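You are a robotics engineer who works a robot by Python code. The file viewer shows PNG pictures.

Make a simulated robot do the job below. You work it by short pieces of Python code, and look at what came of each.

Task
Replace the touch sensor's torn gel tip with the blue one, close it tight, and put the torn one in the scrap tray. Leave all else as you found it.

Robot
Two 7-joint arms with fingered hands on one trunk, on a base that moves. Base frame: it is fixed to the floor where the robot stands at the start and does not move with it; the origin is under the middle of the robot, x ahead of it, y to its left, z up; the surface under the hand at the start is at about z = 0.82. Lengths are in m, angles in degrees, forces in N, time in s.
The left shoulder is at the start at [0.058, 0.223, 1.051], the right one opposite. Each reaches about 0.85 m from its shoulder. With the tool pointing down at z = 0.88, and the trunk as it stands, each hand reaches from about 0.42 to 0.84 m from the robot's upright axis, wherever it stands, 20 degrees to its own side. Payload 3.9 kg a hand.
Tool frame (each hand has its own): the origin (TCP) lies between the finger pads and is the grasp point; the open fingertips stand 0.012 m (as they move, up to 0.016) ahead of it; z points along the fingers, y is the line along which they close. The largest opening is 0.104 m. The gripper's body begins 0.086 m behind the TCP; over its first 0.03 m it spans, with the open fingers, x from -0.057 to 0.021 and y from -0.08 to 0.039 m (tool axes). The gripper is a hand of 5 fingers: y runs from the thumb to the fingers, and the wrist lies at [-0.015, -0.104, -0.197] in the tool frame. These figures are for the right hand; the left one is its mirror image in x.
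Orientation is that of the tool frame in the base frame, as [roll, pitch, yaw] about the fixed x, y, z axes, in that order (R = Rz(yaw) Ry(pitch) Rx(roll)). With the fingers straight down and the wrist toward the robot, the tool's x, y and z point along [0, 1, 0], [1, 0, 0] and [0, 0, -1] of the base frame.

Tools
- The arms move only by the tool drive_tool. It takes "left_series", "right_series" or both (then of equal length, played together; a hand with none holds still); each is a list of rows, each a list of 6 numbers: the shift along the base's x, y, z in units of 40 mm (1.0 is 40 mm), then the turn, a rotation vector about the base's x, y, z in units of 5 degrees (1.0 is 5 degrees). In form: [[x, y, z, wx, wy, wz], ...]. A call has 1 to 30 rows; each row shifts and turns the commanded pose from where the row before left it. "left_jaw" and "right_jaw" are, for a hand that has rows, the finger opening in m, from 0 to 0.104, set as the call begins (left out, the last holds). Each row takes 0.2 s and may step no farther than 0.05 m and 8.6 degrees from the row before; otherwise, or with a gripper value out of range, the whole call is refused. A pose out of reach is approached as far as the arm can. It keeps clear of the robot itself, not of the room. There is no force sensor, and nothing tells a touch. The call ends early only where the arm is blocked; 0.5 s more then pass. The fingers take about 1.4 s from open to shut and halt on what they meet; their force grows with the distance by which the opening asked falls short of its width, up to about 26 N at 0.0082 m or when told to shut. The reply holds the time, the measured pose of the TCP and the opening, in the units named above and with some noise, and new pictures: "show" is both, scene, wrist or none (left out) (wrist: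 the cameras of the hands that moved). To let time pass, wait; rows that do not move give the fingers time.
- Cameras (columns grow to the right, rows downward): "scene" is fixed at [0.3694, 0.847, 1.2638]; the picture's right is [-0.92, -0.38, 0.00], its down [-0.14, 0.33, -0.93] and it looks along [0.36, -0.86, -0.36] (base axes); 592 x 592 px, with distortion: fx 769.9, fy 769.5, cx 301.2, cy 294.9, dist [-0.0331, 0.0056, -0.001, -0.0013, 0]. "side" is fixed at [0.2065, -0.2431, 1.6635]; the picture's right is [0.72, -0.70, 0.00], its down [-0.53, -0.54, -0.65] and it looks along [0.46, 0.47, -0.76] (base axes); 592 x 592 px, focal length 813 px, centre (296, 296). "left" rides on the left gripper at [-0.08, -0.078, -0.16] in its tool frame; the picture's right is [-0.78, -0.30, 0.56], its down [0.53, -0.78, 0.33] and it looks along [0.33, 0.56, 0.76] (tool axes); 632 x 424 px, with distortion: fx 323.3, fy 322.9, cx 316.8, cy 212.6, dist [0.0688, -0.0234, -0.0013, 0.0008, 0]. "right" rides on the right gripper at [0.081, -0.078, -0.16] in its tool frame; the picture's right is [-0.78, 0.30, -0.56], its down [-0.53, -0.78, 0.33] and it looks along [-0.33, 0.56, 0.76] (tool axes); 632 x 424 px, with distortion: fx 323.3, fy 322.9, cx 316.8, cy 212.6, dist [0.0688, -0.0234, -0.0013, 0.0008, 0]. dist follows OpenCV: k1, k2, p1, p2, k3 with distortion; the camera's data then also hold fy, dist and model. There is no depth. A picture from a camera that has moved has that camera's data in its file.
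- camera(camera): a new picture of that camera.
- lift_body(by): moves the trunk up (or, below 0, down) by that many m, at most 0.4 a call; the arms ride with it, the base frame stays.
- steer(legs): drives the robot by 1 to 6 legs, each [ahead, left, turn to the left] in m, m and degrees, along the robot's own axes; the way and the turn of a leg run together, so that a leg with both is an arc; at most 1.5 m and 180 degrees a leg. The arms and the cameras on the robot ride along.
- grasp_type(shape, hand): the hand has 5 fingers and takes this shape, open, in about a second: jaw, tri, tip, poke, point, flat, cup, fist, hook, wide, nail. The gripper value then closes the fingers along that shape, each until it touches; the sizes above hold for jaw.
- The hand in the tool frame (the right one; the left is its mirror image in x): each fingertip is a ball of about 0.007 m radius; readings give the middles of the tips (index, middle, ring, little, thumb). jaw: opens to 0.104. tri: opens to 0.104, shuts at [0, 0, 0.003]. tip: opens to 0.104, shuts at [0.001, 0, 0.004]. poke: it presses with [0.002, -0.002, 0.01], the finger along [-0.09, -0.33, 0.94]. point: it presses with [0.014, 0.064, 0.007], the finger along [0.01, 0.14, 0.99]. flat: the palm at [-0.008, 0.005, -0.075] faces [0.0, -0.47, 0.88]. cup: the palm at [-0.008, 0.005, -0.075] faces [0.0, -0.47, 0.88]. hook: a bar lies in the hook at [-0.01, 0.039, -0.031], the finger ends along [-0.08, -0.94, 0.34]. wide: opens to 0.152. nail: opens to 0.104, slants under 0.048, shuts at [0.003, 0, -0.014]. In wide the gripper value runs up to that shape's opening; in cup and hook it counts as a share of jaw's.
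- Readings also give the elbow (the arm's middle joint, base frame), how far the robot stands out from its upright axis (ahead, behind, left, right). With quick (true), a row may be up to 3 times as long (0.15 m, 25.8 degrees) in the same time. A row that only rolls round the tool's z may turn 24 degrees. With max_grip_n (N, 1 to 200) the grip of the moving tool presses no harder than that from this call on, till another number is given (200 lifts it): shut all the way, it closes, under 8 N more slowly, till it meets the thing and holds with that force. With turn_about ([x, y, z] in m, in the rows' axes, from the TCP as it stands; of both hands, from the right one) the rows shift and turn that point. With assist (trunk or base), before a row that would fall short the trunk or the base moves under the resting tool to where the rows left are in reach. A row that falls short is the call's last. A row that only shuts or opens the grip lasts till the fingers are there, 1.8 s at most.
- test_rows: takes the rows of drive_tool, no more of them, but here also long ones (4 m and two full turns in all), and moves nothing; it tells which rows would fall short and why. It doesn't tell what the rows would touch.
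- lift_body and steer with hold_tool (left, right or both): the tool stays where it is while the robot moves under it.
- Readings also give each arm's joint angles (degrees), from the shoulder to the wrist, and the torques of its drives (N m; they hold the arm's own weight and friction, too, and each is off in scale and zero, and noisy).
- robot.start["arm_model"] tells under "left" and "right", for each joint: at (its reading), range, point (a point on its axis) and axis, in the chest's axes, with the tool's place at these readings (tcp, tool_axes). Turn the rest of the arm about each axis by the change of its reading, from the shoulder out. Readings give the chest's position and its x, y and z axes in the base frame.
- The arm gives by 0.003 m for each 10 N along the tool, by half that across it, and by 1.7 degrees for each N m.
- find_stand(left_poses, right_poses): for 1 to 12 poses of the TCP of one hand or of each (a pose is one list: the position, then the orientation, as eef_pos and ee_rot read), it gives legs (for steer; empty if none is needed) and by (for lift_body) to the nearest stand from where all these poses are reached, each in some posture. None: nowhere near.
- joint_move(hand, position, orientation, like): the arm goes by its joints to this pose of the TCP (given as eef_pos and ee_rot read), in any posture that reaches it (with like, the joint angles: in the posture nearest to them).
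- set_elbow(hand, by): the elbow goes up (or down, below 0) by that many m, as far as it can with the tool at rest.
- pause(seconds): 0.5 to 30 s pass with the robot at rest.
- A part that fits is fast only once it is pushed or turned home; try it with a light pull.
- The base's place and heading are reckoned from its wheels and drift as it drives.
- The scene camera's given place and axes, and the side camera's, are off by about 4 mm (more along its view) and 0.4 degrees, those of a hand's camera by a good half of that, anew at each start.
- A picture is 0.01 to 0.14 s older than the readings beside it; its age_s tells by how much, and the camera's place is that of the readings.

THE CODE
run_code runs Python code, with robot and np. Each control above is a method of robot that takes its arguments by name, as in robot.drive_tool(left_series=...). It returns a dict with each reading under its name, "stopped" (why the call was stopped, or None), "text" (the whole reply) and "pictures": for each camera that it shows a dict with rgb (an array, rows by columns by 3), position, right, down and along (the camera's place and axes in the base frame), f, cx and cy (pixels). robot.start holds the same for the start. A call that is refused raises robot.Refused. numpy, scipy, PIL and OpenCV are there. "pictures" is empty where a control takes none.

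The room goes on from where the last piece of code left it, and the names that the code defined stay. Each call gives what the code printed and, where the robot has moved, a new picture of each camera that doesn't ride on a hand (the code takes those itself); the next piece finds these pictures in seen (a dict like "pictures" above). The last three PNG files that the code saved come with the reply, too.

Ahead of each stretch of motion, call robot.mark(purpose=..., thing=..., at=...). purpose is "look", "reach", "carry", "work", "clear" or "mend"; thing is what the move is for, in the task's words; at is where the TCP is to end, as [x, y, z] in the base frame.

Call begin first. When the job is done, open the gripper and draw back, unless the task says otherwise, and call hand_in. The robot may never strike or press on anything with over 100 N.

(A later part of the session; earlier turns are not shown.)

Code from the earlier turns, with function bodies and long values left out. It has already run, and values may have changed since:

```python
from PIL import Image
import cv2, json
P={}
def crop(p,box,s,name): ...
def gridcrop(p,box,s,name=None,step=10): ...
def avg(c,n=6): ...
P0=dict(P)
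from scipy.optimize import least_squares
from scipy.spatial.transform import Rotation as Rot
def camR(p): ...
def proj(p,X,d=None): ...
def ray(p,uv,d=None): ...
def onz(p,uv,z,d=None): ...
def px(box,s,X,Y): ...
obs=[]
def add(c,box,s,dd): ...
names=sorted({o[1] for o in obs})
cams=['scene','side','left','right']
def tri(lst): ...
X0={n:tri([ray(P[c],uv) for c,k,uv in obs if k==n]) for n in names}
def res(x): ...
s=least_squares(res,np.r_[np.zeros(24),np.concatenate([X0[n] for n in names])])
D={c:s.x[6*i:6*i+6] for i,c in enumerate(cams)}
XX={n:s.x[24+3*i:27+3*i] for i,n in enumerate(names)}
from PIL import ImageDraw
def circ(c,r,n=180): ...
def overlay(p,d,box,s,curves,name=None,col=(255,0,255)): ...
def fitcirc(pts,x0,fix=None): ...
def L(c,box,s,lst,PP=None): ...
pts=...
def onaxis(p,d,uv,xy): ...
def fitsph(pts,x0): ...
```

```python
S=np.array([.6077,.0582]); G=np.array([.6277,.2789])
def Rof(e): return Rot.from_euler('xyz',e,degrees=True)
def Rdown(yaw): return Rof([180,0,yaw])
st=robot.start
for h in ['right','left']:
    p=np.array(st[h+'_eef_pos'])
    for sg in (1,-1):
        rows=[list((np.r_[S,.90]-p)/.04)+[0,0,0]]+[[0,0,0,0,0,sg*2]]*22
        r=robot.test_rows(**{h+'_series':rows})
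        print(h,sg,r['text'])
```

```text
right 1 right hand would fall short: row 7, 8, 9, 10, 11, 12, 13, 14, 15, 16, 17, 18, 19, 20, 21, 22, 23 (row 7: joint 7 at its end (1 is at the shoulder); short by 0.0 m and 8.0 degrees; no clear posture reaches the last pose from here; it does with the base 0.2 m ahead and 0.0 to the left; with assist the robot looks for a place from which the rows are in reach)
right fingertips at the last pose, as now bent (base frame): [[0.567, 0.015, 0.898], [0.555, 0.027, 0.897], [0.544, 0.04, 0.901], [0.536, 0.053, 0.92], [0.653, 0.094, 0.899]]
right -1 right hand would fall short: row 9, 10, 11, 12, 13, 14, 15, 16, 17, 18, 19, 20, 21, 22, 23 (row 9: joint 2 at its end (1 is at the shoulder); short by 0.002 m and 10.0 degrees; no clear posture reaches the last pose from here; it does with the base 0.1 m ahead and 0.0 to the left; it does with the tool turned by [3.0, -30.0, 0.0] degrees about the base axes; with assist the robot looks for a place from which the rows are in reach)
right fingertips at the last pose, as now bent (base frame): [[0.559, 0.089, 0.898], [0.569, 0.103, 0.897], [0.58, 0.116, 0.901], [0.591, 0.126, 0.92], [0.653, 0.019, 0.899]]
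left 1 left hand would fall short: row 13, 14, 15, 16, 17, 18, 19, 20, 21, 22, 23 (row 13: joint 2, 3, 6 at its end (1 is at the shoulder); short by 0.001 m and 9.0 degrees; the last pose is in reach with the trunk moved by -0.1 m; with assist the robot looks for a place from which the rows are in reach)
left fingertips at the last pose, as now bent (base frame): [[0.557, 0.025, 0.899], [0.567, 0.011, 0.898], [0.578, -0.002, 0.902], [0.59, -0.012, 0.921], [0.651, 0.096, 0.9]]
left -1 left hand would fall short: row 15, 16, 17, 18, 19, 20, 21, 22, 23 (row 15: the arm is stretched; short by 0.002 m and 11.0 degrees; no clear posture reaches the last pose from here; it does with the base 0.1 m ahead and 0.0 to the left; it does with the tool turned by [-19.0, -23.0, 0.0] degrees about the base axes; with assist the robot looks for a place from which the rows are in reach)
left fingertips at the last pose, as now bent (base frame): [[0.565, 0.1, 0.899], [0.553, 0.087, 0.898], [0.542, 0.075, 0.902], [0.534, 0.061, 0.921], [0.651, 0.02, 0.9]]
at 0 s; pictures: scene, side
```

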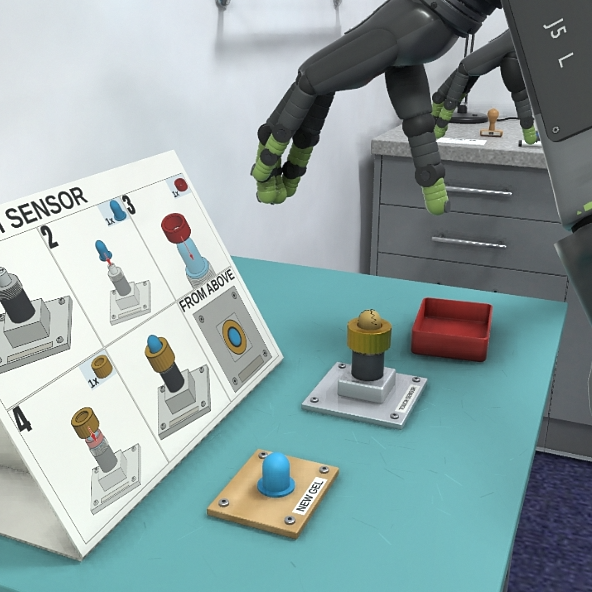

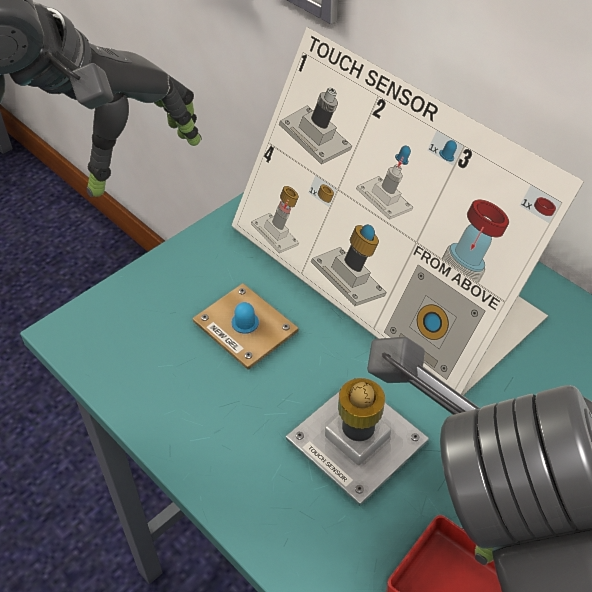

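```python
AM=robot.start['arm_model']
def chest(r): return np.array(r['chest position']),np.array(r['chest axes']).T
def fk(h,q,ch):
    m=AM[h]; R=np.eye(3); t=np.zeros(3); pts=[]; axs=[]
    for i in range(7):
        a=np.array(m['axis'][i]); a/=np.linalg.norm(a); p=np.array(m['point'][i])
        pts.append(R@p+t); axs.append(R@a)
        Ri=Rot.from_rotvec(a*np.radians(q[i]-m['at'][i])).as_matrix()
        t=R@(p-Ri@p)+t; R=R@Ri
    tcp=R@np.array(m['tcp'])+t; T=R@np.array(m['tool_axes']).T
    c,C=ch
    return C@tcp+c,C@T,np.array(pts)@C.T+c,np.array(axs)@C.T
ch=chest(st)
for h in ['left','right']:
    a=fk(h,st[h+'_joint angles'],ch); print(a[0],st[h+'_eef_pos']);print(a[1]);print(a[2])
def ik(h,p,R,q0,ch,w=.002):
    lo,hi=np.array(AM[h]['range']).T; q0=np.clip(q0,lo+.5,hi-.5)
    def f(q):
        a=fk(h,q,ch); return np.r_[(a[0]-p)*1000,Rot.from_matrix(a[1]@R.T).as_rotvec()*300,w*(q-q0)*10]
    s=least_squares(f,q0,bounds=(lo,hi)); return s.x,np.linalg.norm(s.fun[:6])
for h in ['left','right']:
  for ys in (range(90,220,20),range(90,-60,-20)):
    q=np.array(st[h+'_joint angles'])
    for y in ys:
        q,e=ik(h,np.r_[S,.9],Rdown(y).as_matrix(),q,ch); a=fk(h,q,ch)
        print(h,y,np.round(q),round(e,1),a[2][3],a[2][5])
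```

```text
[0.5403 0.3144 1.1304] [0.5439, 0.3153, 1.1291]
[[ 0.0024  1.      0.0012]
 [ 1.     -0.0024  0.0007]
 [ 0.0008  0.0012 -1.    ]]
[[0.0576 0.1537 1.0499]
 [0.0576 0.2232 1.0499]
 [0.1295 0.2902 1.053 ]
 [0.3043 0.438  1.077 ]
 [0.356  0.4128 1.1572]
 [0.4356 0.3295 1.3275]
 [0.4688 0.3295 1.2837]]
[ 0.5292 -0.1714  1.1046] [0.5308, -0.1694, 1.1032]
[[ 0.0018  1.      0.0022]
 [ 1.     -0.0018  0.0002]
 [ 0.0002  0.0022 -1.    ]]
[[ 0.0576 -0.1534  1.0499]
 [ 0.0576 -0.2229  1.0499]
 [ 0.1359 -0.2804  1.0646]
 [ 0.3263 -0.4011  1.1116]
 [ 0.3691 -0.339   1.1754]
 [ 0.4243 -0.1862  1.3015]
 [ 0.4575 -0.1863  1.2577]]
left 90 [ 81.  17. -55.  90.  38. -98.  52.] 0.0 [0.3629 0.3048 0.9613] [0.5033 0.0732 1.0973]
left 110 [  83.   12.  -57.   87.   30. -108.   69.] 0.0 [0.3706 0.2744 0.9655] [0.5044 0.0366 1.0973]
left 130 [  89.    8.  -65.   79.   34. -115.   89.] 0.0 [0.3803 0.2535 0.998 ] [0.5181 0.0026 1.0973]
left 150 [ 101.    5.  -82.   67.   54. -115.  112.] 0.0 [0.3856 0.2316 1.0588] [ 0.5425 -0.0247  1.0973]
left 170 [ 107.   -2.  -95.   52.   71. -115.  128.] 0.0 [0.3815 0.1913 1.0924] [ 0.5748 -0.042   1.0973]
left 190 [ 111.  -12. -112.   31.   92. -115.  135.] 0.0 [0.3692 0.1353 1.1036] [ 0.611  -0.0472  1.0973]
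left 210 [ 112.  -19. -147.   18.  131. -115.  144.] 15.7 [0.3591 0.1043 1.1017] [ 0.6295 -0.0323  1.0975]
left 90 [ 81.  17. -55.  90.  38. -98.  52.] 0.0 [0.3629 0.3048 0.9613] [0.5033 0.0732 1.0973]
left 70 [ 80.  21. -52.  90.  48. -88.  32.] 0.0 [0.3557 0.3249 0.9576] [0.5147 0.108  1.0972]
left 50 [ 80.  22. -49.  86.  60. -83.   9.] 0.0 [0.3529 0.3315 0.9562] [0.5373 0.1368 1.0972]
left 30 [ 80.  20. -46.  77.  71. -83. -16.] 0.0 [0.3567 0.3233 0.9593] [0.5684 0.1562 1.0972]
left 10 [ 83.  16. -45.  65.  81. -89. -40.] 0.0 [0.3662 0.3023 0.9711] [0.6043 0.1637 1.0972]
left -10 [ 87.  11. -45.  50.  86. -98. -64.] 0.0 [0.3779 0.2698 0.9953] [0.6405 0.1585 1.0973]
left -30 [  95.    2.  -47.   26.   87. -108.  -91.] 0.0 [0.3856 0.218  1.039 ] [0.6728 0.1412 1.0973]
left -50 [ 102.   -7.  -58.    7.   91. -115. -118.] 16.1 [0.3803 0.1686 1.0751] [0.6781 0.1181 1.0984]
right 90 [  95.    4.  -74.   76. -133.   89. -114.] 0.0 [ 0.3851 -0.2275  1.0292] [0.5032 0.0432 1.0972]
right 110 [  94.    9.  -72.   78. -126.   79. -134.] 0.0 [ 0.3831 -0.2541  1.0219] [0.5147 0.0084 1.0972]
right 130 [  92.   11.  -69.   76. -116.   72. -159.] 0.0 [ 0.3809 -0.2662  1.0135] [ 0.5373 -0.0204  1.0972]
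right 150 [ 107.   15.  -93.   78.  -90.   53. -172.] 31.3 [ 0.3765 -0.2904  1.0885] [ 0.5359 -0.0326  1.0931]
right 170 [ 114.   17. -105.   89.  -90.   40. -172.] 106.6 [ 0.3674 -0.301   1.1251] [ 0.4922 -0.0291  1.0768]
right 190 [ 123.   -4. -147.   47. -164.  -63.  -90.] 35.7 [ 0.3632 -0.1882  1.1644] [ 0.6262 -0.0588  1.0875]
right 210 [ 117.   -8. -147.   32. -164.  -82. -103.] 53.1 [ 0.371  -0.1665  1.1295] [ 0.6484 -0.0516  1.0888]
right 90 [  95.    4.  -74.   76. -133.   89. -114.] 0.0 [ 0.3851 -0.2275  1.0292] [0.5032 0.0432 1.0972]
right 70 [  96.   -2.  -75.   69. -136.  100.  -98.] 0.0 [ 0.384  -0.1913  1.035 ] [0.5044 0.0798 1.0972]
right 50 [  97.  -10.  -75.   57. -138.  108.  -84.] 0.0 [ 0.3772 -0.1486  1.0412] [0.518  0.1138 1.0972]
right 30 [  99.  -19.  -74.   38. -139.  113.  -74.] 0.0 [ 0.3608 -0.0973  1.0523] [0.5424 0.1412 1.0972]
right 10 [ 105.  -23.  -90.   27. -117.  114.  -58.] 18.4 [ 0.3501 -0.0765  1.0776] [0.5584 0.1427 1.0976]
right -10 [ 109.  -23. -105.   24.  -92.  115.  -40.] 43.4 [ 0.3487 -0.0771  1.0917] [0.5713 0.1284 1.0992]
right -30 [ 111.  -23. -120.   22.  -67.  115.  -22.] 63.7 [ 0.3482 -0.079   1.1006] [0.5858 0.1091 1.101 ]
right -50 [ 112.  -23. -133.   19.  -44.  115.   -5.] 76.3 [ 0.3492 -0.0815  1.1019] [0.6011 0.087  1.1024]
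at 0 s; pictures: none, as the robot has not moved
```

```python
CMD={h:[np.array(st[h+'_eef_pos']),Rof(st[h+'_ee_rot'])] for h in ['left','right']}
LAST=[st]
def show(r,hs=('left','right')):
    print('t',r['time'],'stopped',r['stopped'])
    for h in hs:
        print(h,'pos',r[h+'_eef_pos'],'rot',r[h+'_ee_rot'],'open',r[h+'_opening'],'| cmd',CMD[h][0],np.round(CMD[h][1].as_euler('xyz',degrees=True),1))
        print('   q',r[h+'_joint angles'],'tau',r[h+'_joint torques'])
        print('   tips',r[h+'_fingertips'])
def rows_from(h,poses):
    p,R=CMD[h]; rows=[]
    for q,Q in poses:
        rows.append([float(v) for v in np.r_[(np.array(q)-p)/.04,np.degrees((Q*R.inv()).as_rotvec())/5]]); p,R=np.array(q),Q
    return rows
def play(left=None,right=None,test=False,**kw):
    n=max(len(x) for x in (left,right) if x); a={}
    pl={}
    for h,ps in (('left',left),('right',right)):
        if ps:
            ps=list(ps)+[ps[-1]]*(n-len(ps)); a[h+'_series']=rows_from(h,ps); pl[h]=ps[-1]
    if test:
        r=robot.test_rows(**a); print(r['text']); return r
    r=robot.drive_tool(**a,**kw)
    for h in pl: CMD[h]=[np.array(pl[h][0]),pl[h][1]]
    LAST[0]=r
    if r['stopped']: print('STOPPED',r['text'])
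    return r
def yawof(h): 
    x=CMD[h][1].as_matrix()[:,0]; return np.degrees(np.arctan2(x[1],x[0]))
def ease(n,k=.5):
    u=np.arange(1,n+1)/n; return (1-k)*u+k*(3*u*u-2*u**3)
def path(h,pts,yaw=None,n=None,rad=.03,k=.5,yaw_by=1.0,vmax=.035,wmax=8.0,y0=None):
    """smooth path through corner points (corners rounded by rad), yaw blended on the way"""
    W=[CMD[h][0]]+[np.array(p,float) for p in pts]; C=[W[0]]
    for i in range(1,len(W)-1):
        a,b,c=W[i-1:i+2]; la,lc=np.linalg.norm(b-a),np.linalg.norm(c-b); r=min(rad,la*.5,lc*.5)
        A=b+(a-b)/la*r; B=b+(c-b)/lc*r
        C+=[(1-t)**2*A+2*t*(1-t)*b+t*t*B for t in np.linspace(0,1,12)]
    C.append(W[-1]); C=np.array(C); s=np.r_[0,np.cumsum(np.linalg.norm(np.diff(C,axis=0),axis=1))]
    y0=yawof(h) if y0 is None else y0; y1=y0 if yaw is None else yaw
    pk=1+.5*k
    if n is None: n=int(max(2,np.ceil(s[-1]*pk/vmax),np.ceil(abs(y1-y0)*pk/wmax/yaw_by)))
    out=[]; 
    for i,u in enumerate(ease(n,k)):
        p=np.array([np.interp(u*s[-1],s,C[:,j]) for j in range(3)]) if s[-1]>0 else C[0]
        v=min(1,(i+1)/n/yaw_by); v=(1-k)*v+k*(3*v*v-2*v**3)
        out.append((p,Rdown(y0+(y1-y0)*v)))
    return out
ps=path('left',[[S[0],S[1]+.02,1.0],[S[0],S[1],.955]],yaw=-15,rad=.05)
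print(len(ps)); play(left=ps,test=True)
robot.mark(purpose='reach',thing='gold nut of the touch sensor',at=[S[0],S[1],.901])
r=robot.grasp_type(shape='tri',hand='left'); show(r,['left'])
r=play(left=ps,left_jaw=.078); show(r,['left'])
pl=avg('left',4); Image.fromarray(pl['rgb']).resize((1264,848),Image.BICUBIC).save('a.png')
```

```text
17
every row is in reach
left fingertips at the last pose, as now bent (base frame): [[0.585, 0.003, 0.954], [0.601, -0.002, 0.953], [0.617, -0.007, 0.957], [0.632, -0.008, 0.976], [0.621, 0.115, 0.955]]
t 0.9 stopped None
left pos [0.5441, 0.3155, 1.1287] rot [-179.9, 0.1, 89.9] open 0.1022 | cmd [0.5439 0.3153 1.1291] [-179.9    0.1   89.9]
   q [102.1, 43.0, -35.8, 88.0, 61.6, -115.3, 26.5] tau [14.99, 0.02, 1.8, 1.07, -0.01, 0.91, 0.02]
   tips [[-0.0083, 0.0581, 0.0029], [0.0086, 0.0586, 0.0039], [0.0253, -0.0083, -0.0502], [0.0355, -0.0094, -0.0556], [0.0002, -0.0594, 0.0024]]
t 5.5 stopped None
left pos [0.6052, 0.0591, 0.9561] rot [180.0, 0.1, -14.7] open 0.0771 | cmd [0.6077 0.0582 0.955 ] [180.   0. -15.]
   q [95.7, 9.5, -48.3, 44.2, 92.8, -102.8, -66.8] tau [19.69, 0.91, 1.84, 3.65, 1.05, 0.46, 0.07]
   tips [[-0.0086, 0.0458, 0.0045], [0.0091, 0.0466, 0.004], [0.025, -0.0068, -0.0551], [0.0371, -0.0077, -0.0622], [-0.0005, -0.0466, 0.0034]]
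at 5 s; pictures: scene, side, a.png
```

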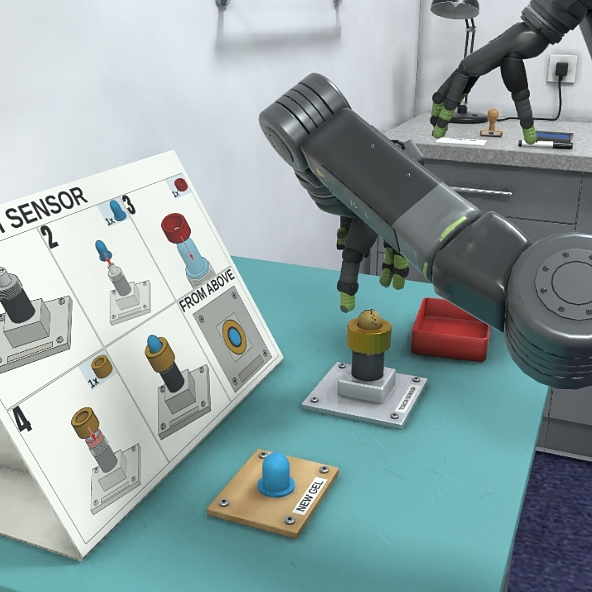

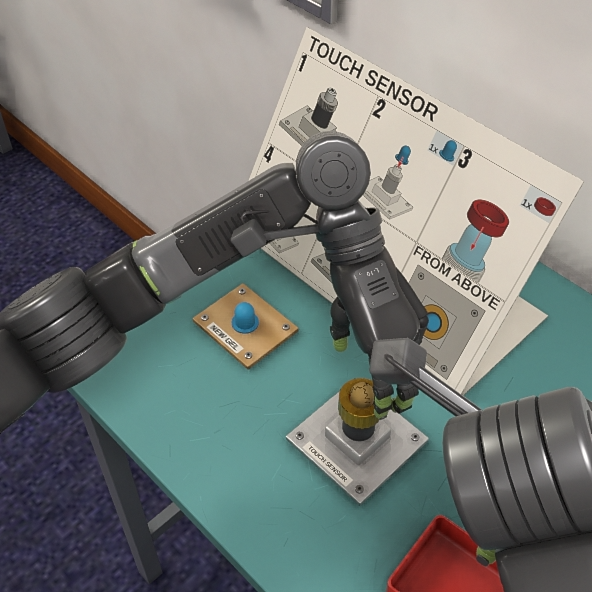

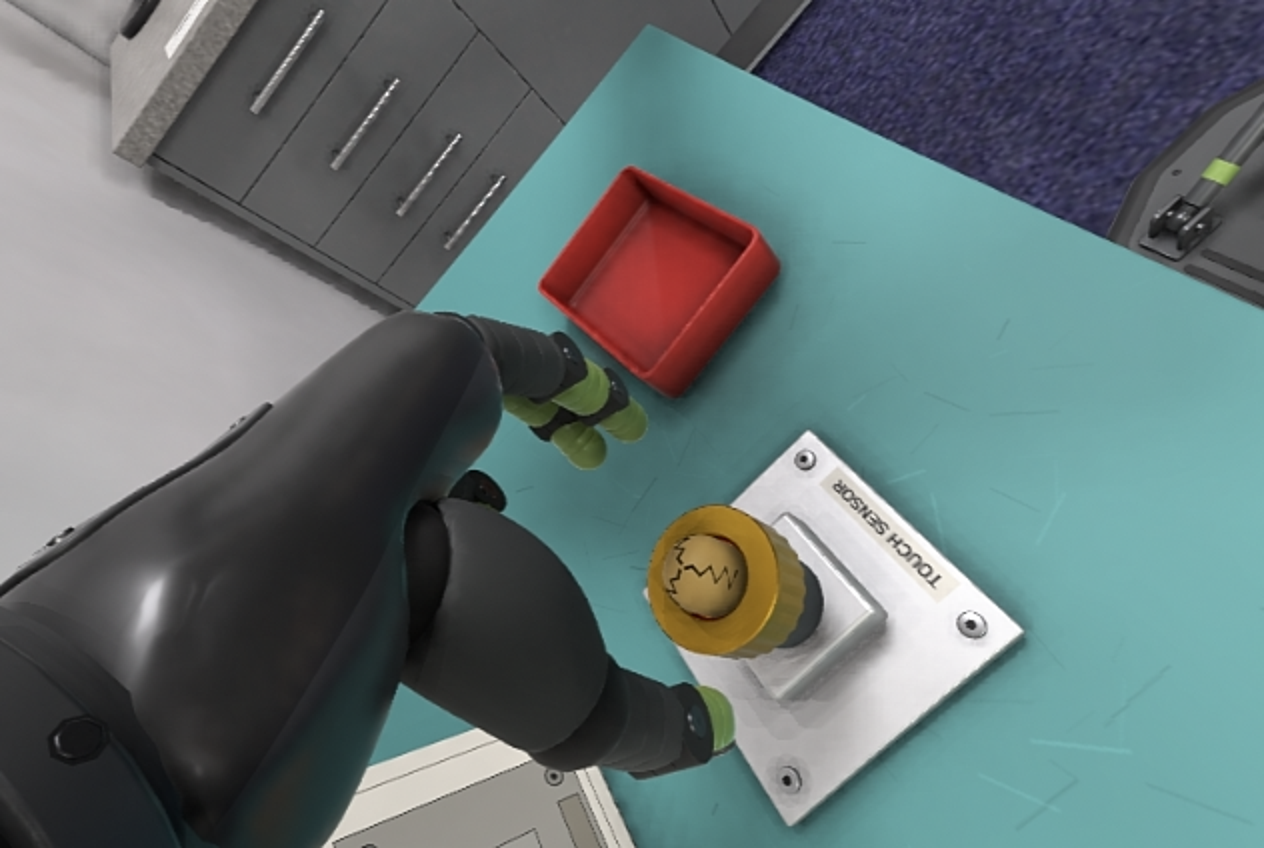

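```python
def meas(h,n=8,cam=None):
    rs=[robot.camera(camera=cam or h) for i in range(n)]
    pos=np.array([r[h+'_eef_pos'] for r in rs]); R=Rot.concatenate([Rof(r[h+'_ee_rot']) for r in rs]).mean()
    ps=[r['pictures'][cam or h] for r in rs]
    p=dict(ps[-1]); p['rgb']=np.clip(np.mean([q['rgb'].astype(float) for q in ps],0)+.5,0,255).astype(np.uint8)
    for k in ['position','right','down','along']: p[k]=np.mean([q[k] for q in ps],0)
    m=dict(pos=pos.mean(0),sd=pos.std(0),R=R,pic=p,open=np.mean([r[h+'_opening'] for r in rs]),tips=np.mean([r[h+'_fingertips'] for r in rs],0),tau=np.mean([r[h+'_joint torques'] for r in rs],0),q=np.mean([r[h+'_joint angles'] for r in rs],0),r=rs[-1])
    print(h,'pos',m['pos'],'cmd',CMD[h][0],'rot',np.round(R.as_euler('xyz',degrees=True),2),'open %.4f'%m['open'],'tau',np.round(m['tau'],2))
    return m
m=meas('left'); print(m['sd'],m['r']['robot x, y, heading'],m['r']['chest position'],m['tips'])
M1=m; pl=m['pic']
def findscrew(p,uv,r=3):
    g=p['rgb'].astype(float).mean(2); x,y=int(round(uv[0])),int(round(uv[1]))
    w=g[y-r:y+r+1,x-r:x+r+1]; j,i=np.unravel_index(np.argmin(cv2.GaussianBlur(w,(3,3),0)),w.shape); x+=i-r;y+=j-r
    w=g[y-2:y+3,x-2:x+3]; w=np.clip(np.percentile(w,60)-w,0,None); yy,xx=np.mgrid[-2:3,-2:3]
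    return np.array([x+(w*xx).sum()/w.sum(),y+(w*yy).sum()/w.sum()])
for n,uv in [('Smm',(402,229)),('Smp',(485,312)),('Spp',(394,389.5))]:
    f=findscrew(pl,uv,2); print(n,f,proj(pl,XX[n],D['left']),onz(pl,f,XX[n][2],D['left'])-XX[n])
overlay(pl,D['left'],(290,200,530,424),5,[circ(np.r_[S,.9109],.0254),circ(np.r_[S,.8858],.0254)]+[XX[n][None] for n in names if n[0]=='S']+[(m['pos']+m['R'].apply(t))[None] for t in m['tips']],'a.png')
```

```text
Traceback (most recent call last):
  File "code9", line 11, in <module>
    m=meas('left'); print(m['sd'],m['r']['robot x, y, heading'],m['r']['chest position'],m['tips'])
  File "code9", line 4, in meas
    pos=np.array([r[h+'_eef_pos'] for r in rs]); R=Rot.concatenate([Rof(r[h+'_ee_rot']) for r in rs]).mean()
                  ~^^^^^^^^^^^^^^
KeyError: 'left_eef_pos'
at 5 s; pictures: none, as the robot has not moved
```

```python
r=robot.camera(camera='left'); print(r.keys(), r['text'])
r=robot.test_rows(left_series=[[0,0,0,0,0,0]]); print(r.keys())
ps=[robot.camera(camera='left')['pictures']['left'] for i in range(8)]
print(np.array([np.r_[p['position'],p['along']] for p in ps]))
print(LAST[0]['text'])
```

```text
dict_keys(['stopped', 'text', 'taken', 'pictures']) taken
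dict_keys(['stopped', 'text', 'every row is in reach', 'left fingertips at the last pose, as now bent (base frame)', 'pictures'])
[[ 0.5474  0.1532  1.1162  0.1817 -0.6225 -0.7612]
 [ 0.5474  0.1532  1.1162  0.1817 -0.6225 -0.7612]
 [ 0.5474  0.1532  1.1162  0.1817 -0.6225 -0.7612]
 [ 0.5474  0.1532  1.1162  0.1817 -0.6225 -0.7612]
 [ 0.5474  0.1532  1.1162  0.1817 -0.6225 -0.7612]
 [ 0.5474  0.1532  1.1162  0.1817 -0.6225 -0.7612]
 [ 0.5474  0.1532  1.1162  0.1817 -0.6225 -0.7612]
 [ 0.5474  0.1532  1.1162  0.1817 -0.6225 -0.7612]]
time: 5.5
left_eef_pos: [0.6052, 0.0591, 0.9561]
left_ee_rot: [180.0, 0.1, -14.7]
left_opening: 0.0771
left_shape: tri
left_fingertips: [[-0.0086, 0.0458, 0.0045], [0.0091, 0.0466, 0.004], [0.025, -0.0068, -0.0551], [0.0371, -0.0077, -0.0622], [-0.0005, -0.0466, 0.0034]]
left_joint angles: [95.7, 9.5, -48.3, 44.2, 92.8, -102.8, -66.8]
left_joint torques: [19.69, 0.91, 1.84, 3.65, 1.05, 0.46, 0.07]
left_elbow: [0.3839, 0.2618, 1.0409]
right_eef_pos: [0.532, -0.1706, 1.1022]
right_ee_rot: [-179.8, 0.0, 89.9]
right_opening: 0.1036
right_shape: jaw
right_fingertips: [[0.0057, 0.0576, 0.0029], [-0.0109, 0.0594, 0.0042], [-0.0282, 0.0587, 0.0004], [-0.0433, 0.057, -0.0191], [0.0003, -0.0585, 0.0029]]
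right_joint angles: [110.2, 35.8, -56.1, 97.5, -109.9, 109.2, -128.0]
right_joint torques: [13.44, -1.39, 5.64, -1.48, -0.52, -0.48, 0.04]
right_elbow: [0.328, -0.402, 1.1109]
left joints allow a turn about the tool's z of: [10.0, -200.0]
trunk travel left (down, up): [-0.175, 0.216]
robot x, y, heading: [-0.0008, 0.0026, 0.3]
stands out: [0.703, 0.423, 0.341, 0.481]
chest position: [0.0212, 0.0002, 1.0558]
chest axes: [[0.9855, 0.0001, -0.1694], [0.0, 1.0, 0.0006], [0.1694, -0.0006, 0.9855]]
at 5 s; pictures: scene, side
```

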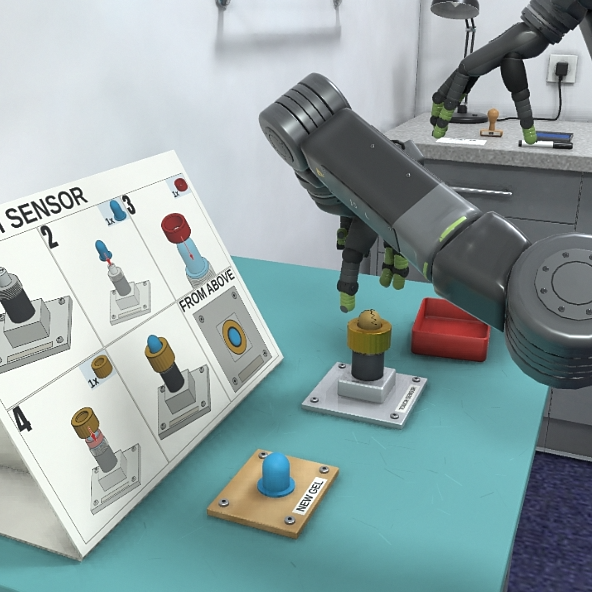

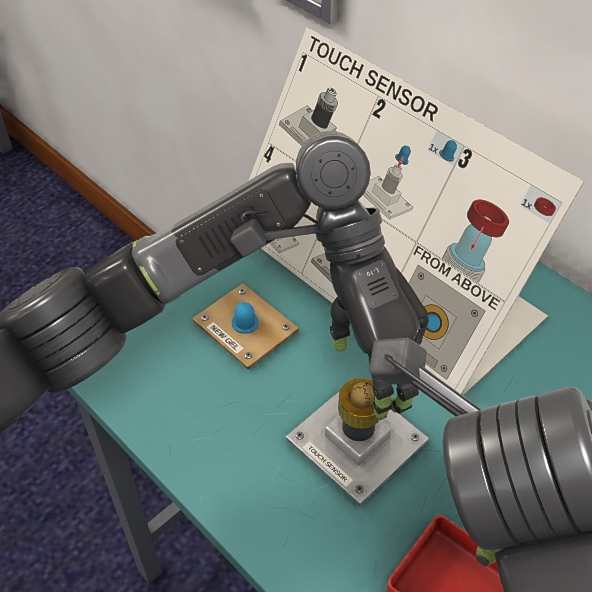

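```python
pl=avg('left',6); PL1=pl; r=LAST[0]
def findscrew(p,uv,r=3):
    g=p['rgb'].astype(float).mean(2); x,y=int(round(uv[0])),int(round(uv[1]))
    w=g[y-r:y+r+1,x-r:x+r+1]; j,i=np.unravel_index(np.argmin(cv2.GaussianBlur(w,(3,3),0)),w.shape); x+=i-r;y+=j-r
    w=g[y-2:y+3,x-2:x+3]; w=np.clip(np.percentile(w,60)-w,0,None); yy,xx=np.mgrid[-2:3,-2:3]
    return np.array([x+(w*xx).sum()/w.sum(),y+(w*yy).sum()/w.sum()])
for n,uv in [('Smm',(402,229)),('Smp',(485,312)),('Spp',(394,389.5))]:
    f=findscrew(pl,uv,2); print(n,f,proj(pl,XX[n],D['left']),onz(pl,f,XX[n][2],D['left'])-XX[n])
# camera in tool frame
for h,rr,pp in [('left',st,P0['left']),('left',r,pl),('right',st,P0['right'])]:
    R=Rof(rr[h+'_ee_rot']); print(R.inv().apply(pp['position']-np.array(rr[h+'_eef_pos'])), (camR(pp)@R.as_matrix()).ravel())
R=Rof(r['left_ee_rot']); p=np.array(r['left_eef_pos'])
overlay(pl,D['left'],(270,190,530,424),4.5,[circ(np.r_[S,.9109],.0254),circ(np.r_[S,.8858],.0254)]+[XX[n][None] for n in names if n[0]=='S']+[(p+R.apply(t))[None] for t in r['left_fingertips']],'a.png')
ps=avg('scene',4)
overlay(ps,D['scene'],(320,240,440,360),8,[circ(np.r_[S,.9109],.0254)]+[(p+R.apply(t))[None] for t in r['left_fingertips']],'b.png')
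ps=avg('side',4)
overlay(ps,D['side'],(310,310,430,430),8,[circ(np.r_[S,.9109],.0254)]+[(p+R.apply(t))[None] for t in r['left_fingertips']],'c.png')
```

```text
Smm [401.2084 229.0586] [[404.1702 231.0871]] [ 0.0006 -0.0036  0.    ]
Smp [484.8549 311.8665] [[488.8352 314.4242]] [ 0.0007 -0.0029  0.    ]
Spp [392.8072 389.5463] [[396.4159 392.7036]] [ 0.0011 -0.0033  0.    ]
[-0.0809 -0.0786 -0.16  ] [-0.7769 -0.2943  0.5567  0.5333 -0.7775  0.3332  0.3348  0.5557  0.761 ]
[-0.0801 -0.0764 -0.16  ] [-0.7751 -0.2963  0.558   0.5356 -0.7766  0.3317  0.3351  0.556   0.7606]
[ 0.079  -0.0774 -0.1592] [-0.7752  0.2971 -0.5575 -0.5373 -0.7741  0.3347 -0.3322  0.559   0.7597]
at 5 s; pictures: a.png, b.png, c.png
```

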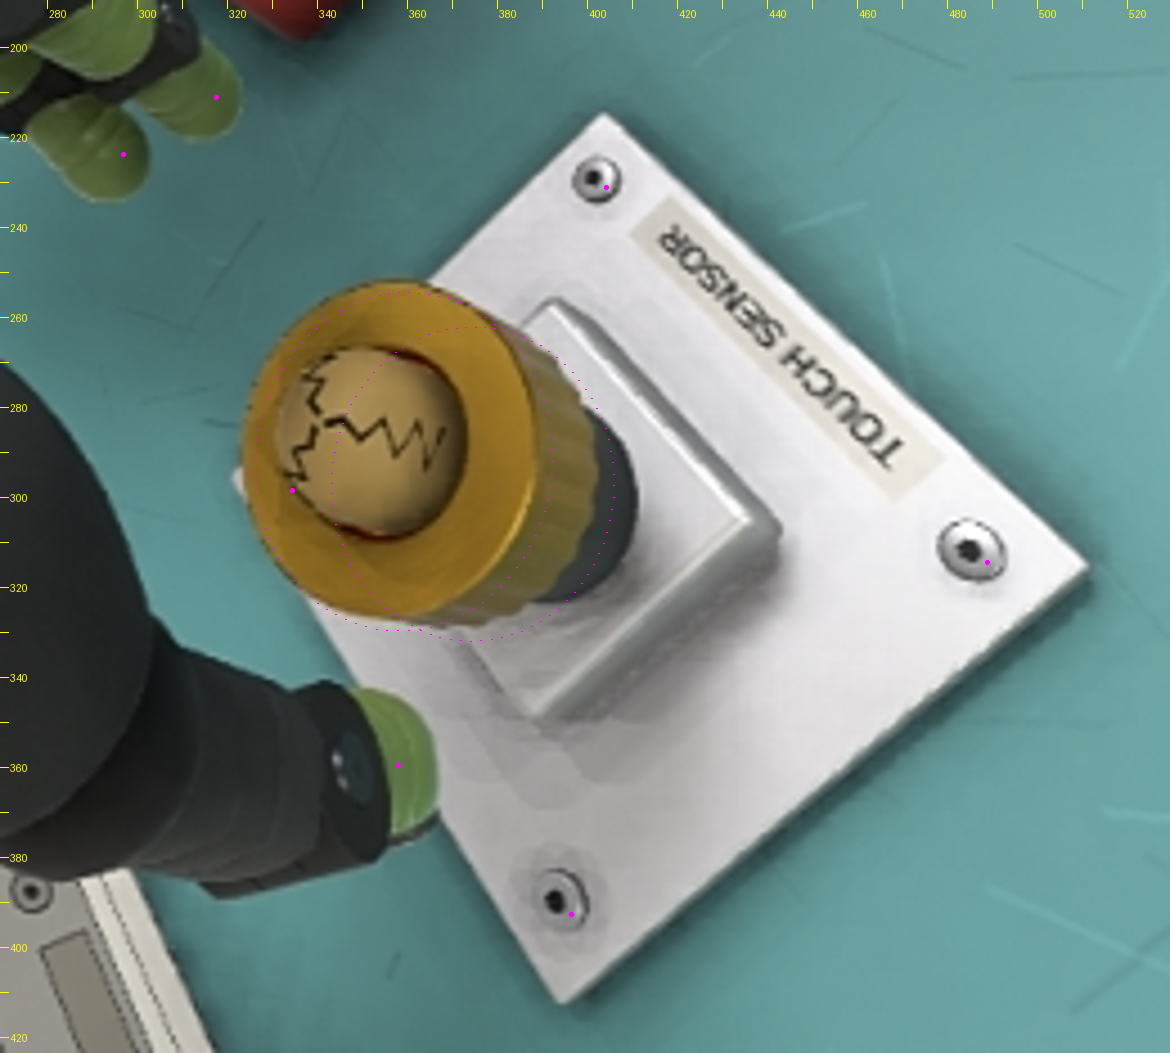

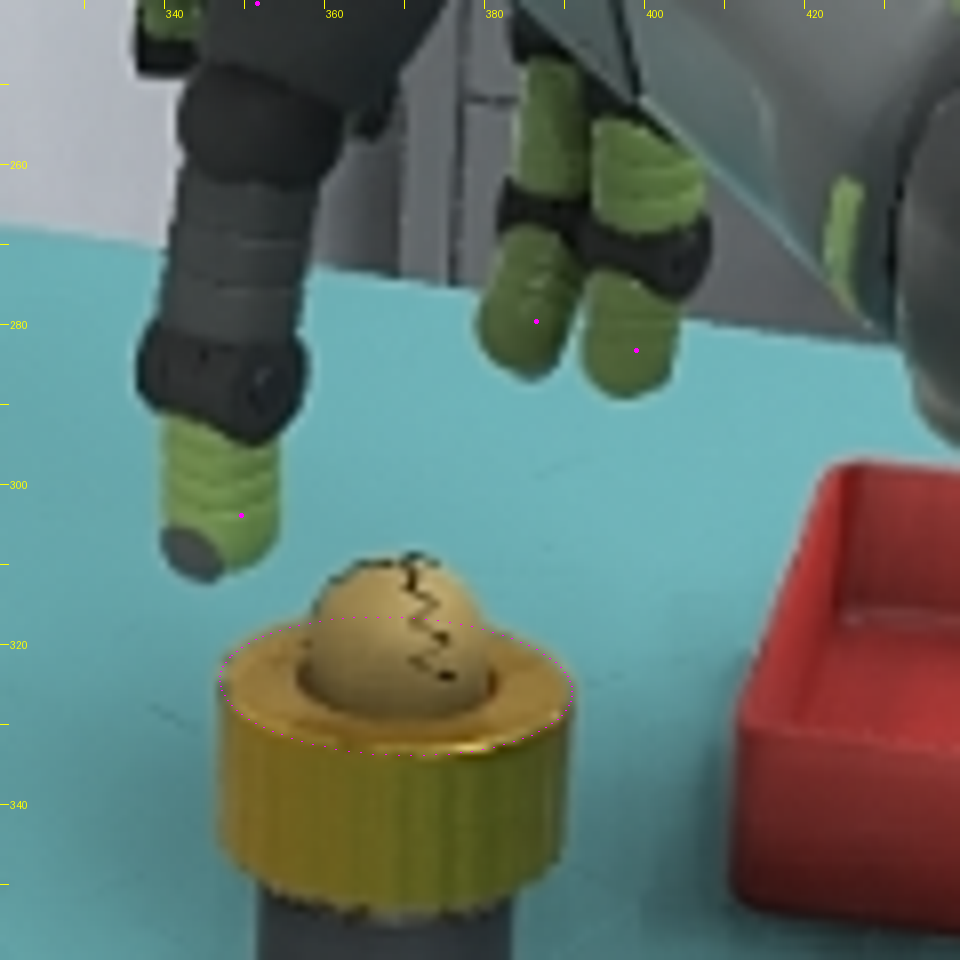

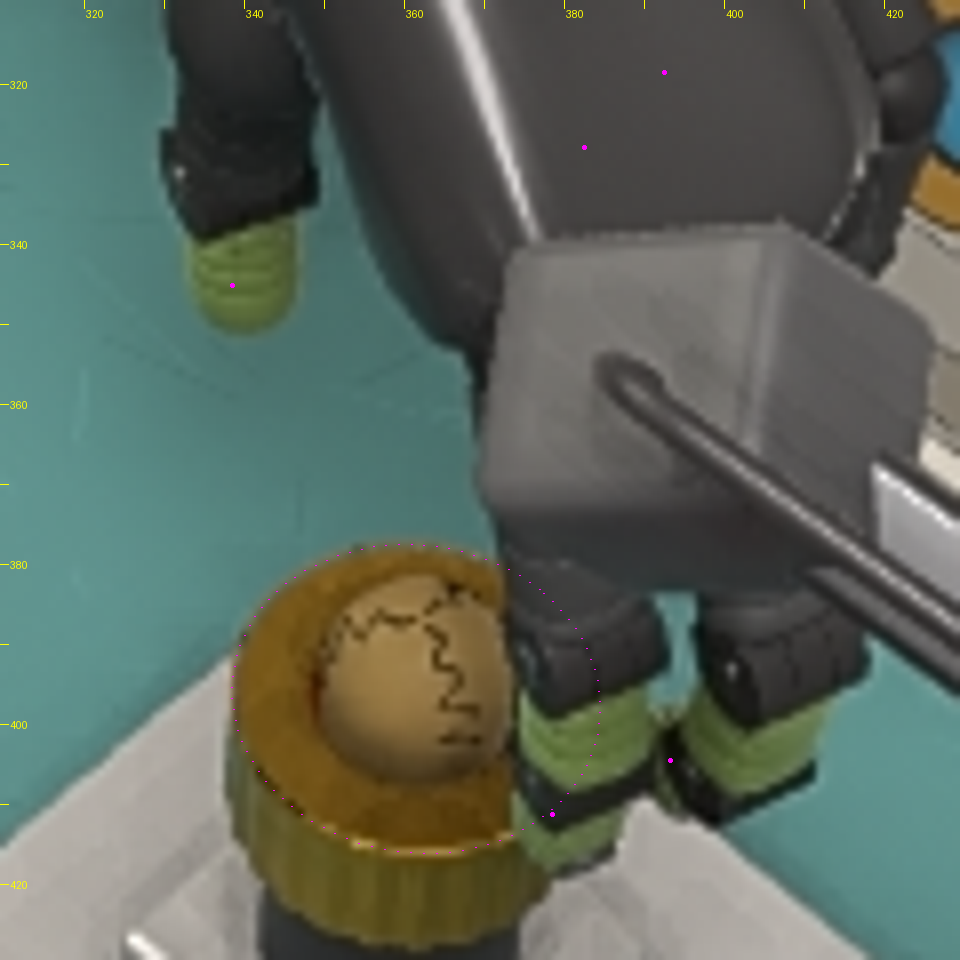

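```python
CT={'left':dict(pos=np.array([-.0805,-.0778,-.160]),R=np.array([[-.776,-.2955,.5573],[.5348,-.776,.333],[.334,.557,.7605]])),
    'right':dict(pos=np.array([.0805,-.0778,-.160]),R=np.array([[-.776,.2955,-.5573],[-.5348,-.776,.333],[-.334,.557,.7605]]))}
def handcam(h,p,R,pic=None):
    q=dict(pic if pic is not None else P0[h]); A=CT[h]['R']@R.as_matrix().T
    q['position']=np.array(p)+R.apply(CT[h]['pos']); q['right'],q['down'],q['along']=A; return q
def toolcam(h,pic=None): return handcam(h,np.zeros(3),Rot.identity(),pic)
tips1=np.array(LAST[0]['left_fingertips'])
frames=[('left',np.array(st['left_eef_pos']),Rof(st['left_ee_rot'])),('right',np.array([.5314,-.170,1.1027]),Rof(st['right_ee_rot'])),('left',np.array([.6062,.0583,.9557]),Rof([180,0.05,-14.8]))]
obsF=[(0,k,uv) for c,k,uv in obs if c=='left']+[(1,k,uv) for c,k,uv in obs if c=='right']+[(2,'Smm',(401.3,229.0)),(2,'Smp',(484.85,311.87)),(2,'Spp',(392.9,389.7))]
tipobs=[('left',0,px((270,190),4.5,197,96)),('left',1,px((270,190),4.5,104,155)),('left',4,px((270,190),4.5,375,760)),
        ('scene',4,px((320,240),8,221,520)),('scene',1,px((320,240),8,527,327)),('scene',0,px((320,240),8,630,350)),('side',4,px((310,310),8,243,282))]
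def unpack(x):
    D={c:x[6*i:6*i+6] for i,c in enumerate(cams)}; X={n:x[24+3*i:27+3*i] for i,n in enumerate(names)}
    F=x[48:].reshape(-1,6); FF=[(h,p+f[:3],Rot.from_rotvec(f[3:])*R) for (h,p,R),f in zip(frames,F)]
    return D,X,F,FF
def res(x):
    D,X,F,FF=unpack(x)
    r=[(proj(P0[c],X[k],D[c])[0]-uv)/0.3 for c,k,uv in obs if c in('scene','side')]
    for i,k,uv in obsF:
        h,p,R=FF[i]; r.append((proj(handcam(h,p,R),X[k],D[h])[0]-uv)/.3)
    h,p,R=FF[2]
    for c,i,uv in tipobs:
        cam=handcam(h,p,R) if c=='left' else P0[c]
        r.append((proj(cam,p+R.apply(tips1[i]),D[c])[0]-uv)/(1.2 if c=='left' else .8))
    for c in cams:
        f=1 if c in('scene','side') else .6
        r.append(D[c][:3]/(np.array([.0025,.0025,.004])*f)); r.append(D[c][3:]/(np.radians(.25)*f))
    for f in F: r.append(f[:3]/.0007); r.append(f[3:]/np.radians(.15))
    for g in 'SG':
        zs=np.array([X[n][2] for n in names if n[0]==g]); r.append((zs-zs.mean())/.0002)
    return np.concatenate(r)
s=least_squares(res,np.r_[np.concatenate([D[c] for c in cams]),np.concatenate([XX[n] for n in names]),np.zeros(6*len(frames))],x_scale=.001)
D,XX,F,FF=unpack(s.x); print(s.cost)
for c in cams: print(c,D[c][:3]*1000,np.degrees(D[c][3:]))
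for n in names: print(n,XX[n])
for g in 'SG': print(g,np.mean([XX[n] for n in names if n[0]==g],0))
print(FF[2][1],FF[2][2].as_euler('xyz',degrees=True),F*1000)
hc=handcam(*FF[2],pic=PL1)
Lh=lambda cam,d,box,s,l:[(cam,d,px(box,s,*v)) for v in l]
pts=L('scene',(290,285),7,[(401,285),(712,290),(560,346),(450,327),(660,332),(440,243),(670,245)])+L('side',(275,355),7,[(450,295),(770,300),(605,160),(610,432),(500,195),(720,200),(500,395),(720,398)])+Lh(hc,D['left'],(270,190),4.5,[(242,460),(395,279),(538,450),(390,617),(285,340),(275,550),(500,330),(490,570)])
print('nut top',fitcirc(pts,[.608,.058,.9,.025]))
```

```text
9.610429163152235
scene [0.8441 0.5889 4.8068] [ 0.0901 -0.1976  0.1201]
side [ 1.6142  2.3896 -2.9579] [ 0.3221 -0.2887  0.0282]
left [ 1.3755 -1.4159  0.9506] [-0.0016 -0.0463  0.0684]
right [-0.6772 -0.1116 -2.2966] [ 0.0048  0.0762 -0.0276]
Gmm [0.5946 0.2346 0.8301]
Gmp [0.5947 0.3207 0.8301]
Gpm [0.6608 0.2345 0.8302]
Gpp [0.6609 0.3206 0.8301]
Smm [0.5592 0.0093 0.8294]
Smp [0.5595 0.1056 0.8294]
Spm [0.6557 0.0092 0.8295]
Spp [0.6557 0.1052 0.8294]
S [0.6075 0.0573 0.8294]
G [0.6277 0.2776 0.8301]
[0.6064 0.0584 0.9557] [-179.969     0.0763  -14.7841] [[-0.0354  0.0854  0.068   0.0882 -0.5349  0.5652]
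 [-0.1329  0.1929  0.0752  0.9258  0.3948 -0.0335]
 [ 0.2323  0.0912  0.0065  0.6396  0.3054  0.2765]]
nut top (array([0.607 , 0.0574, 0.9116, 0.0254]), array([ 0.38,  0.06,  0.04,  0.55, -0.6 , -0.33,  0.86, -0.66,  0.23,  0.26, -0.04, -0.63,  0.72,  0.27, -0.1 , -0.12,  0.13,  0.19,  0.07, -0.75, -1.03,
        0.14,  0.35]))
at 5 s; pictures: none, as the robot has not moved
```

```python
S=np.array([.6073,.0573]); G=np.array([.6275,.2774])
SL=np.array([.6080,.0573])
def hold(h,n=1): return [(CMD[h][0].copy(),CMD[h][1])]*n
robot.mark(purpose='reach',thing='gold nut of the touch sensor',at=[SL[0],SL[1],.902])
r=play(left=path('left',[np.r_[SL,.902]],n=4),left_jaw=.072); show(r,['left'])
r=play(left=hold('left'),left_jaw=0.0); show(r,['left'])
pl=avg('left',4); PL2=pl
gridcrop(pl,(200,150,480,424),4,'a.png')
gridcrop(avg('scene',4),(320,280,440,400),8,'b.png')
```

```text
t 6.6 stopped None
left pos [0.6065, 0.0566, 0.9039] rot [180.0, 0.1, -14.7] open 0.0704 | cmd [0.608  0.0573 0.902 ] [180.   0. -15.]
   q [90.5, 11.2, -50.8, 47.7, 92.9, -98.5, -68.2] tau [19.56, 0.96, 2.4, 3.75, 0.96, 0.55, 0.08]
   tips [[-0.009, 0.0426, 0.0028], [0.0087, 0.0429, 0.0042], [0.0245, -0.0074, -0.0555], [0.0371, -0.0077, -0.0622], [-0.0004, -0.0439, 0.0027]]
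t 8.2 stopped None
left pos [0.6061, 0.0573, 0.9046] rot [180.0, 0.2, -14.7] open 0.0434 | cmd [0.608  0.0573 0.902 ] [180.   0. -15.]
   q [90.6, 11.1, -50.7, 47.3, 92.9, -98.5, -68.4] tau [20.88, -0.28, 2.14, 3.61, 1.06, 0.85, -0.04]
   tips [[-0.0087, 0.0275, 0.0045], [0.0093, 0.0279, 0.0041], [0.0251, -0.0069, -0.0583], [0.036, -0.0073, -0.0636], [-0.0007, -0.0309, 0.0026]]
at 8 s; pictures: scene, side, a.png, b.png
```

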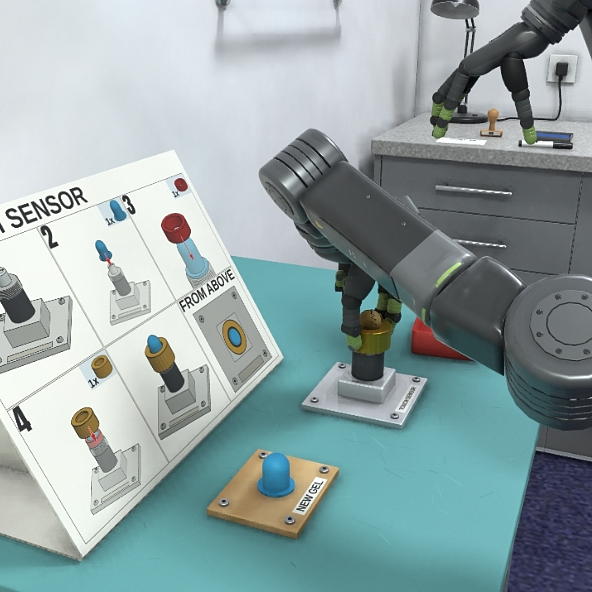

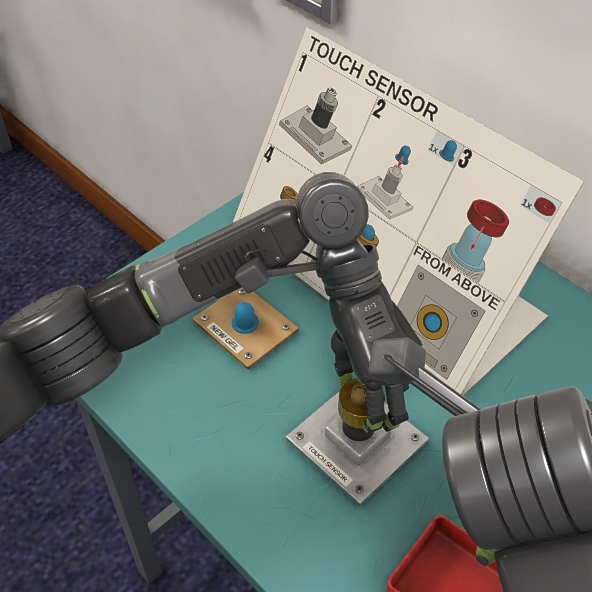

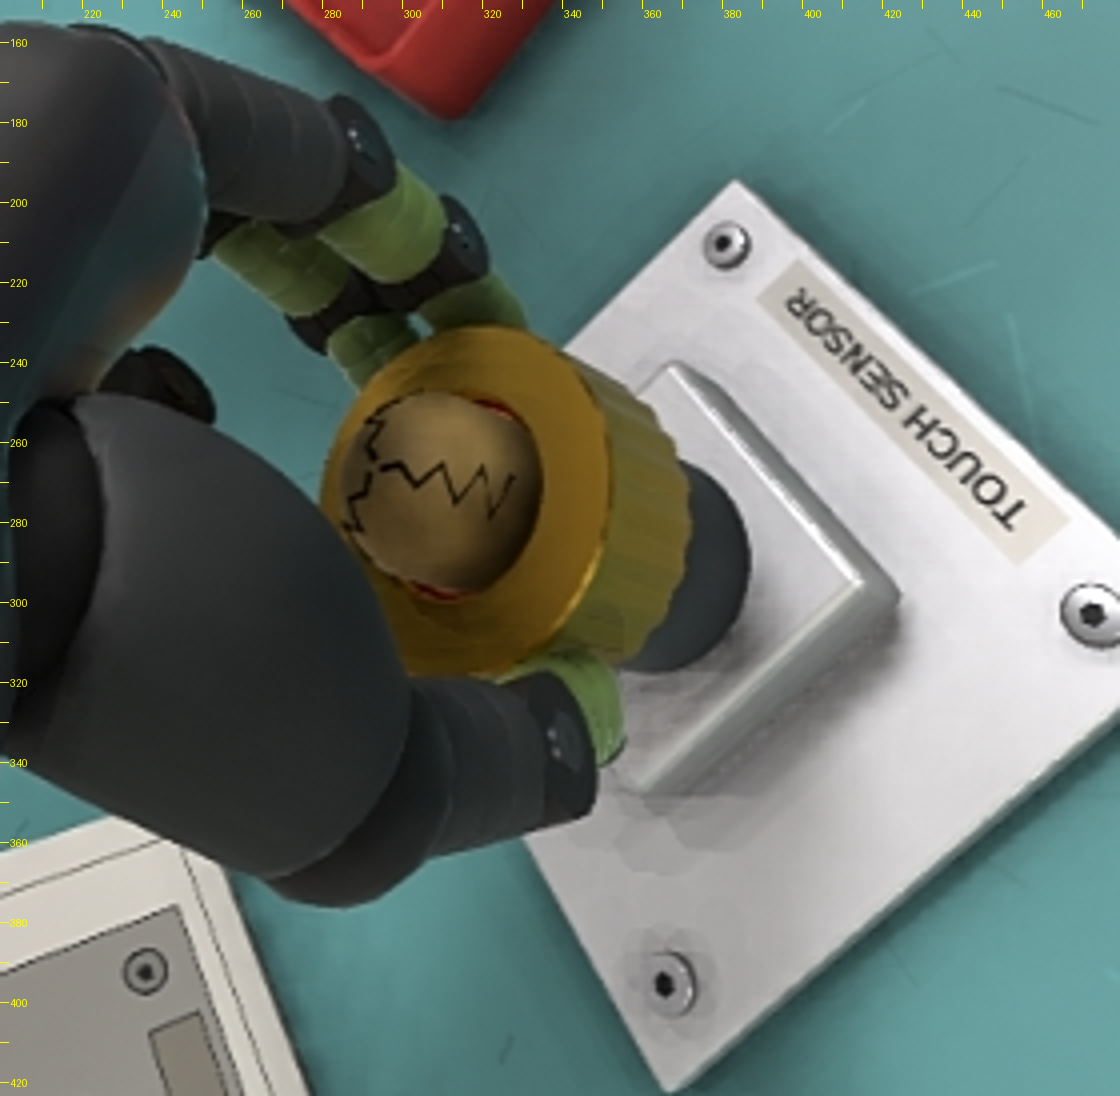

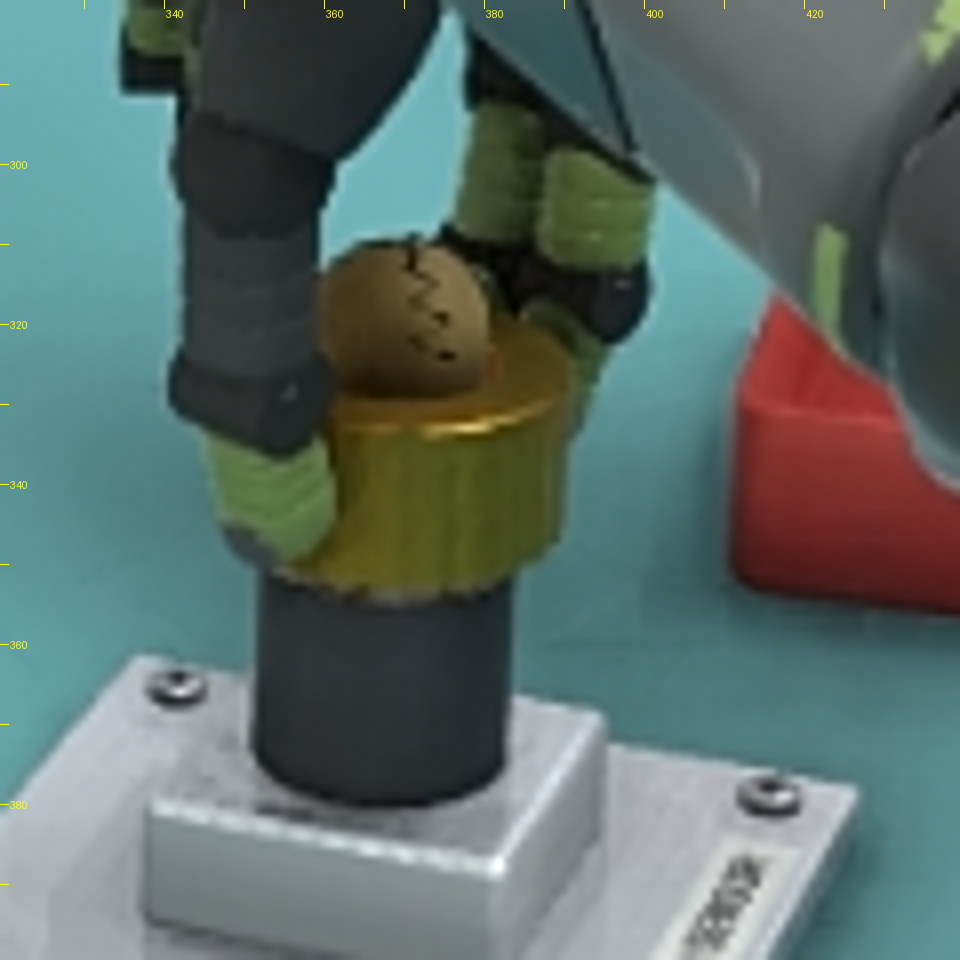

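```python
def pnp(h,pic,r=None,keys=None,guess=None,verbose=True,extra=[]):
    r=r or LAST[0]; p0=np.array(r[h+'_eef_pos']); R0=Rof(r[h+'_ee_rot'])
    hc=handcam(h,p0,R0,pic); g=pic['rgb'].astype(float).mean(2); o=[]
    for n in (keys or names):
        if ((XX[n]-hc['position'])@hc['along'])<.05: continue
        uv=proj(hc,XX[n],D[h])[0]
        if not(9<uv[0]<622 and 9<uv[1]<414): continue
        x,y=int(round(uv[0])),int(round(uv[1])); w=g[y-8:y+9,x-8:x+9]
        dog=cv2.GaussianBlur(w,(0,0),2.5)-cv2.GaussianBlur(w,(0,0),1.0)
        j,i=np.unravel_index(np.argmax(dog[3:-3,3:-3]),(11,11))
        if dog[j+3,i+3]<14: continue
        f=findscrew(pic,(x-5+i,y-5+j),1); o.append((n,f))
    def res(x):
        hc=handcam(h,p0+x[:3],Rot.from_rotvec(x[3:])*R0,pic)
        return np.concatenate([(proj(hc,XX[n],D[h])[0]-f)/.3 for n,f in o]+[x[:3]/.0015,x[3:]/np.radians(.2)])
    s=least_squares(res,np.zeros(6),x_scale=.001,loss='soft_l1'); p=p0+s.x[:3]; R=Rot.from_rotvec(s.x[3:])*R0
    if verbose: print('pnp',h,[n for n,f in o],'res',np.round(s.fun[:2*len(o)]*.3,1),'pos',p,'rot',np.round(R.as_euler('xyz',degrees=True),2),'act-cmd mm',np.round((p-CMD[h][0])*1000,1))
    return p,R,handcam(h,p,R,pic)
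p,R,hc=pnp('left',PL2)
pts=Lh(hc,D['left'],(200,150),4,[(320,490),(360,390),(480,324),(570,365),(610,480),(585,595),(520,660),(450,675)])
def fitfixed(pts,x0,r):
    f=lambda x:[(np.hypot(*(onz(p,uv,x[2],d)[:2]-x[:2]))-r)*1000 for p,d,uv in pts]
    s=least_squares(f,x0,x_scale=.001); return s.x,np.round(s.fun,2)
c,e=fitfixed(pts,np.r_[S,.9116],.0252); print(c,e,R.inv().apply(c-p))
overlay(hc,D['left'],(200,150,490,424),4,[circ(np.r_[S,.9116],.0252),circ(np.r_[S,.8865],.0252),circ(np.r_[S,.8495],.0189)]+[XX[n][None] for n in names if n[0]=='S'],'a.png')
```

```text
pnp left ['Smm', 'Smp', 'Spp'] res [-0.4  0.   0.2  0.6 -0.  -0.7] pos [0.6074 0.0578 0.9034] rot [179.91   0.16 -14.91] act-cmd mm [-0.6  0.5  1.4]
[0.6068 0.0581 0.9121] [-0.1   0.4  -0.08 -0.32 -0.28  0.73  0.31 -0.72] [-0.0007 -0.0001 -0.0087]
at 8 s; pictures: a.png
```

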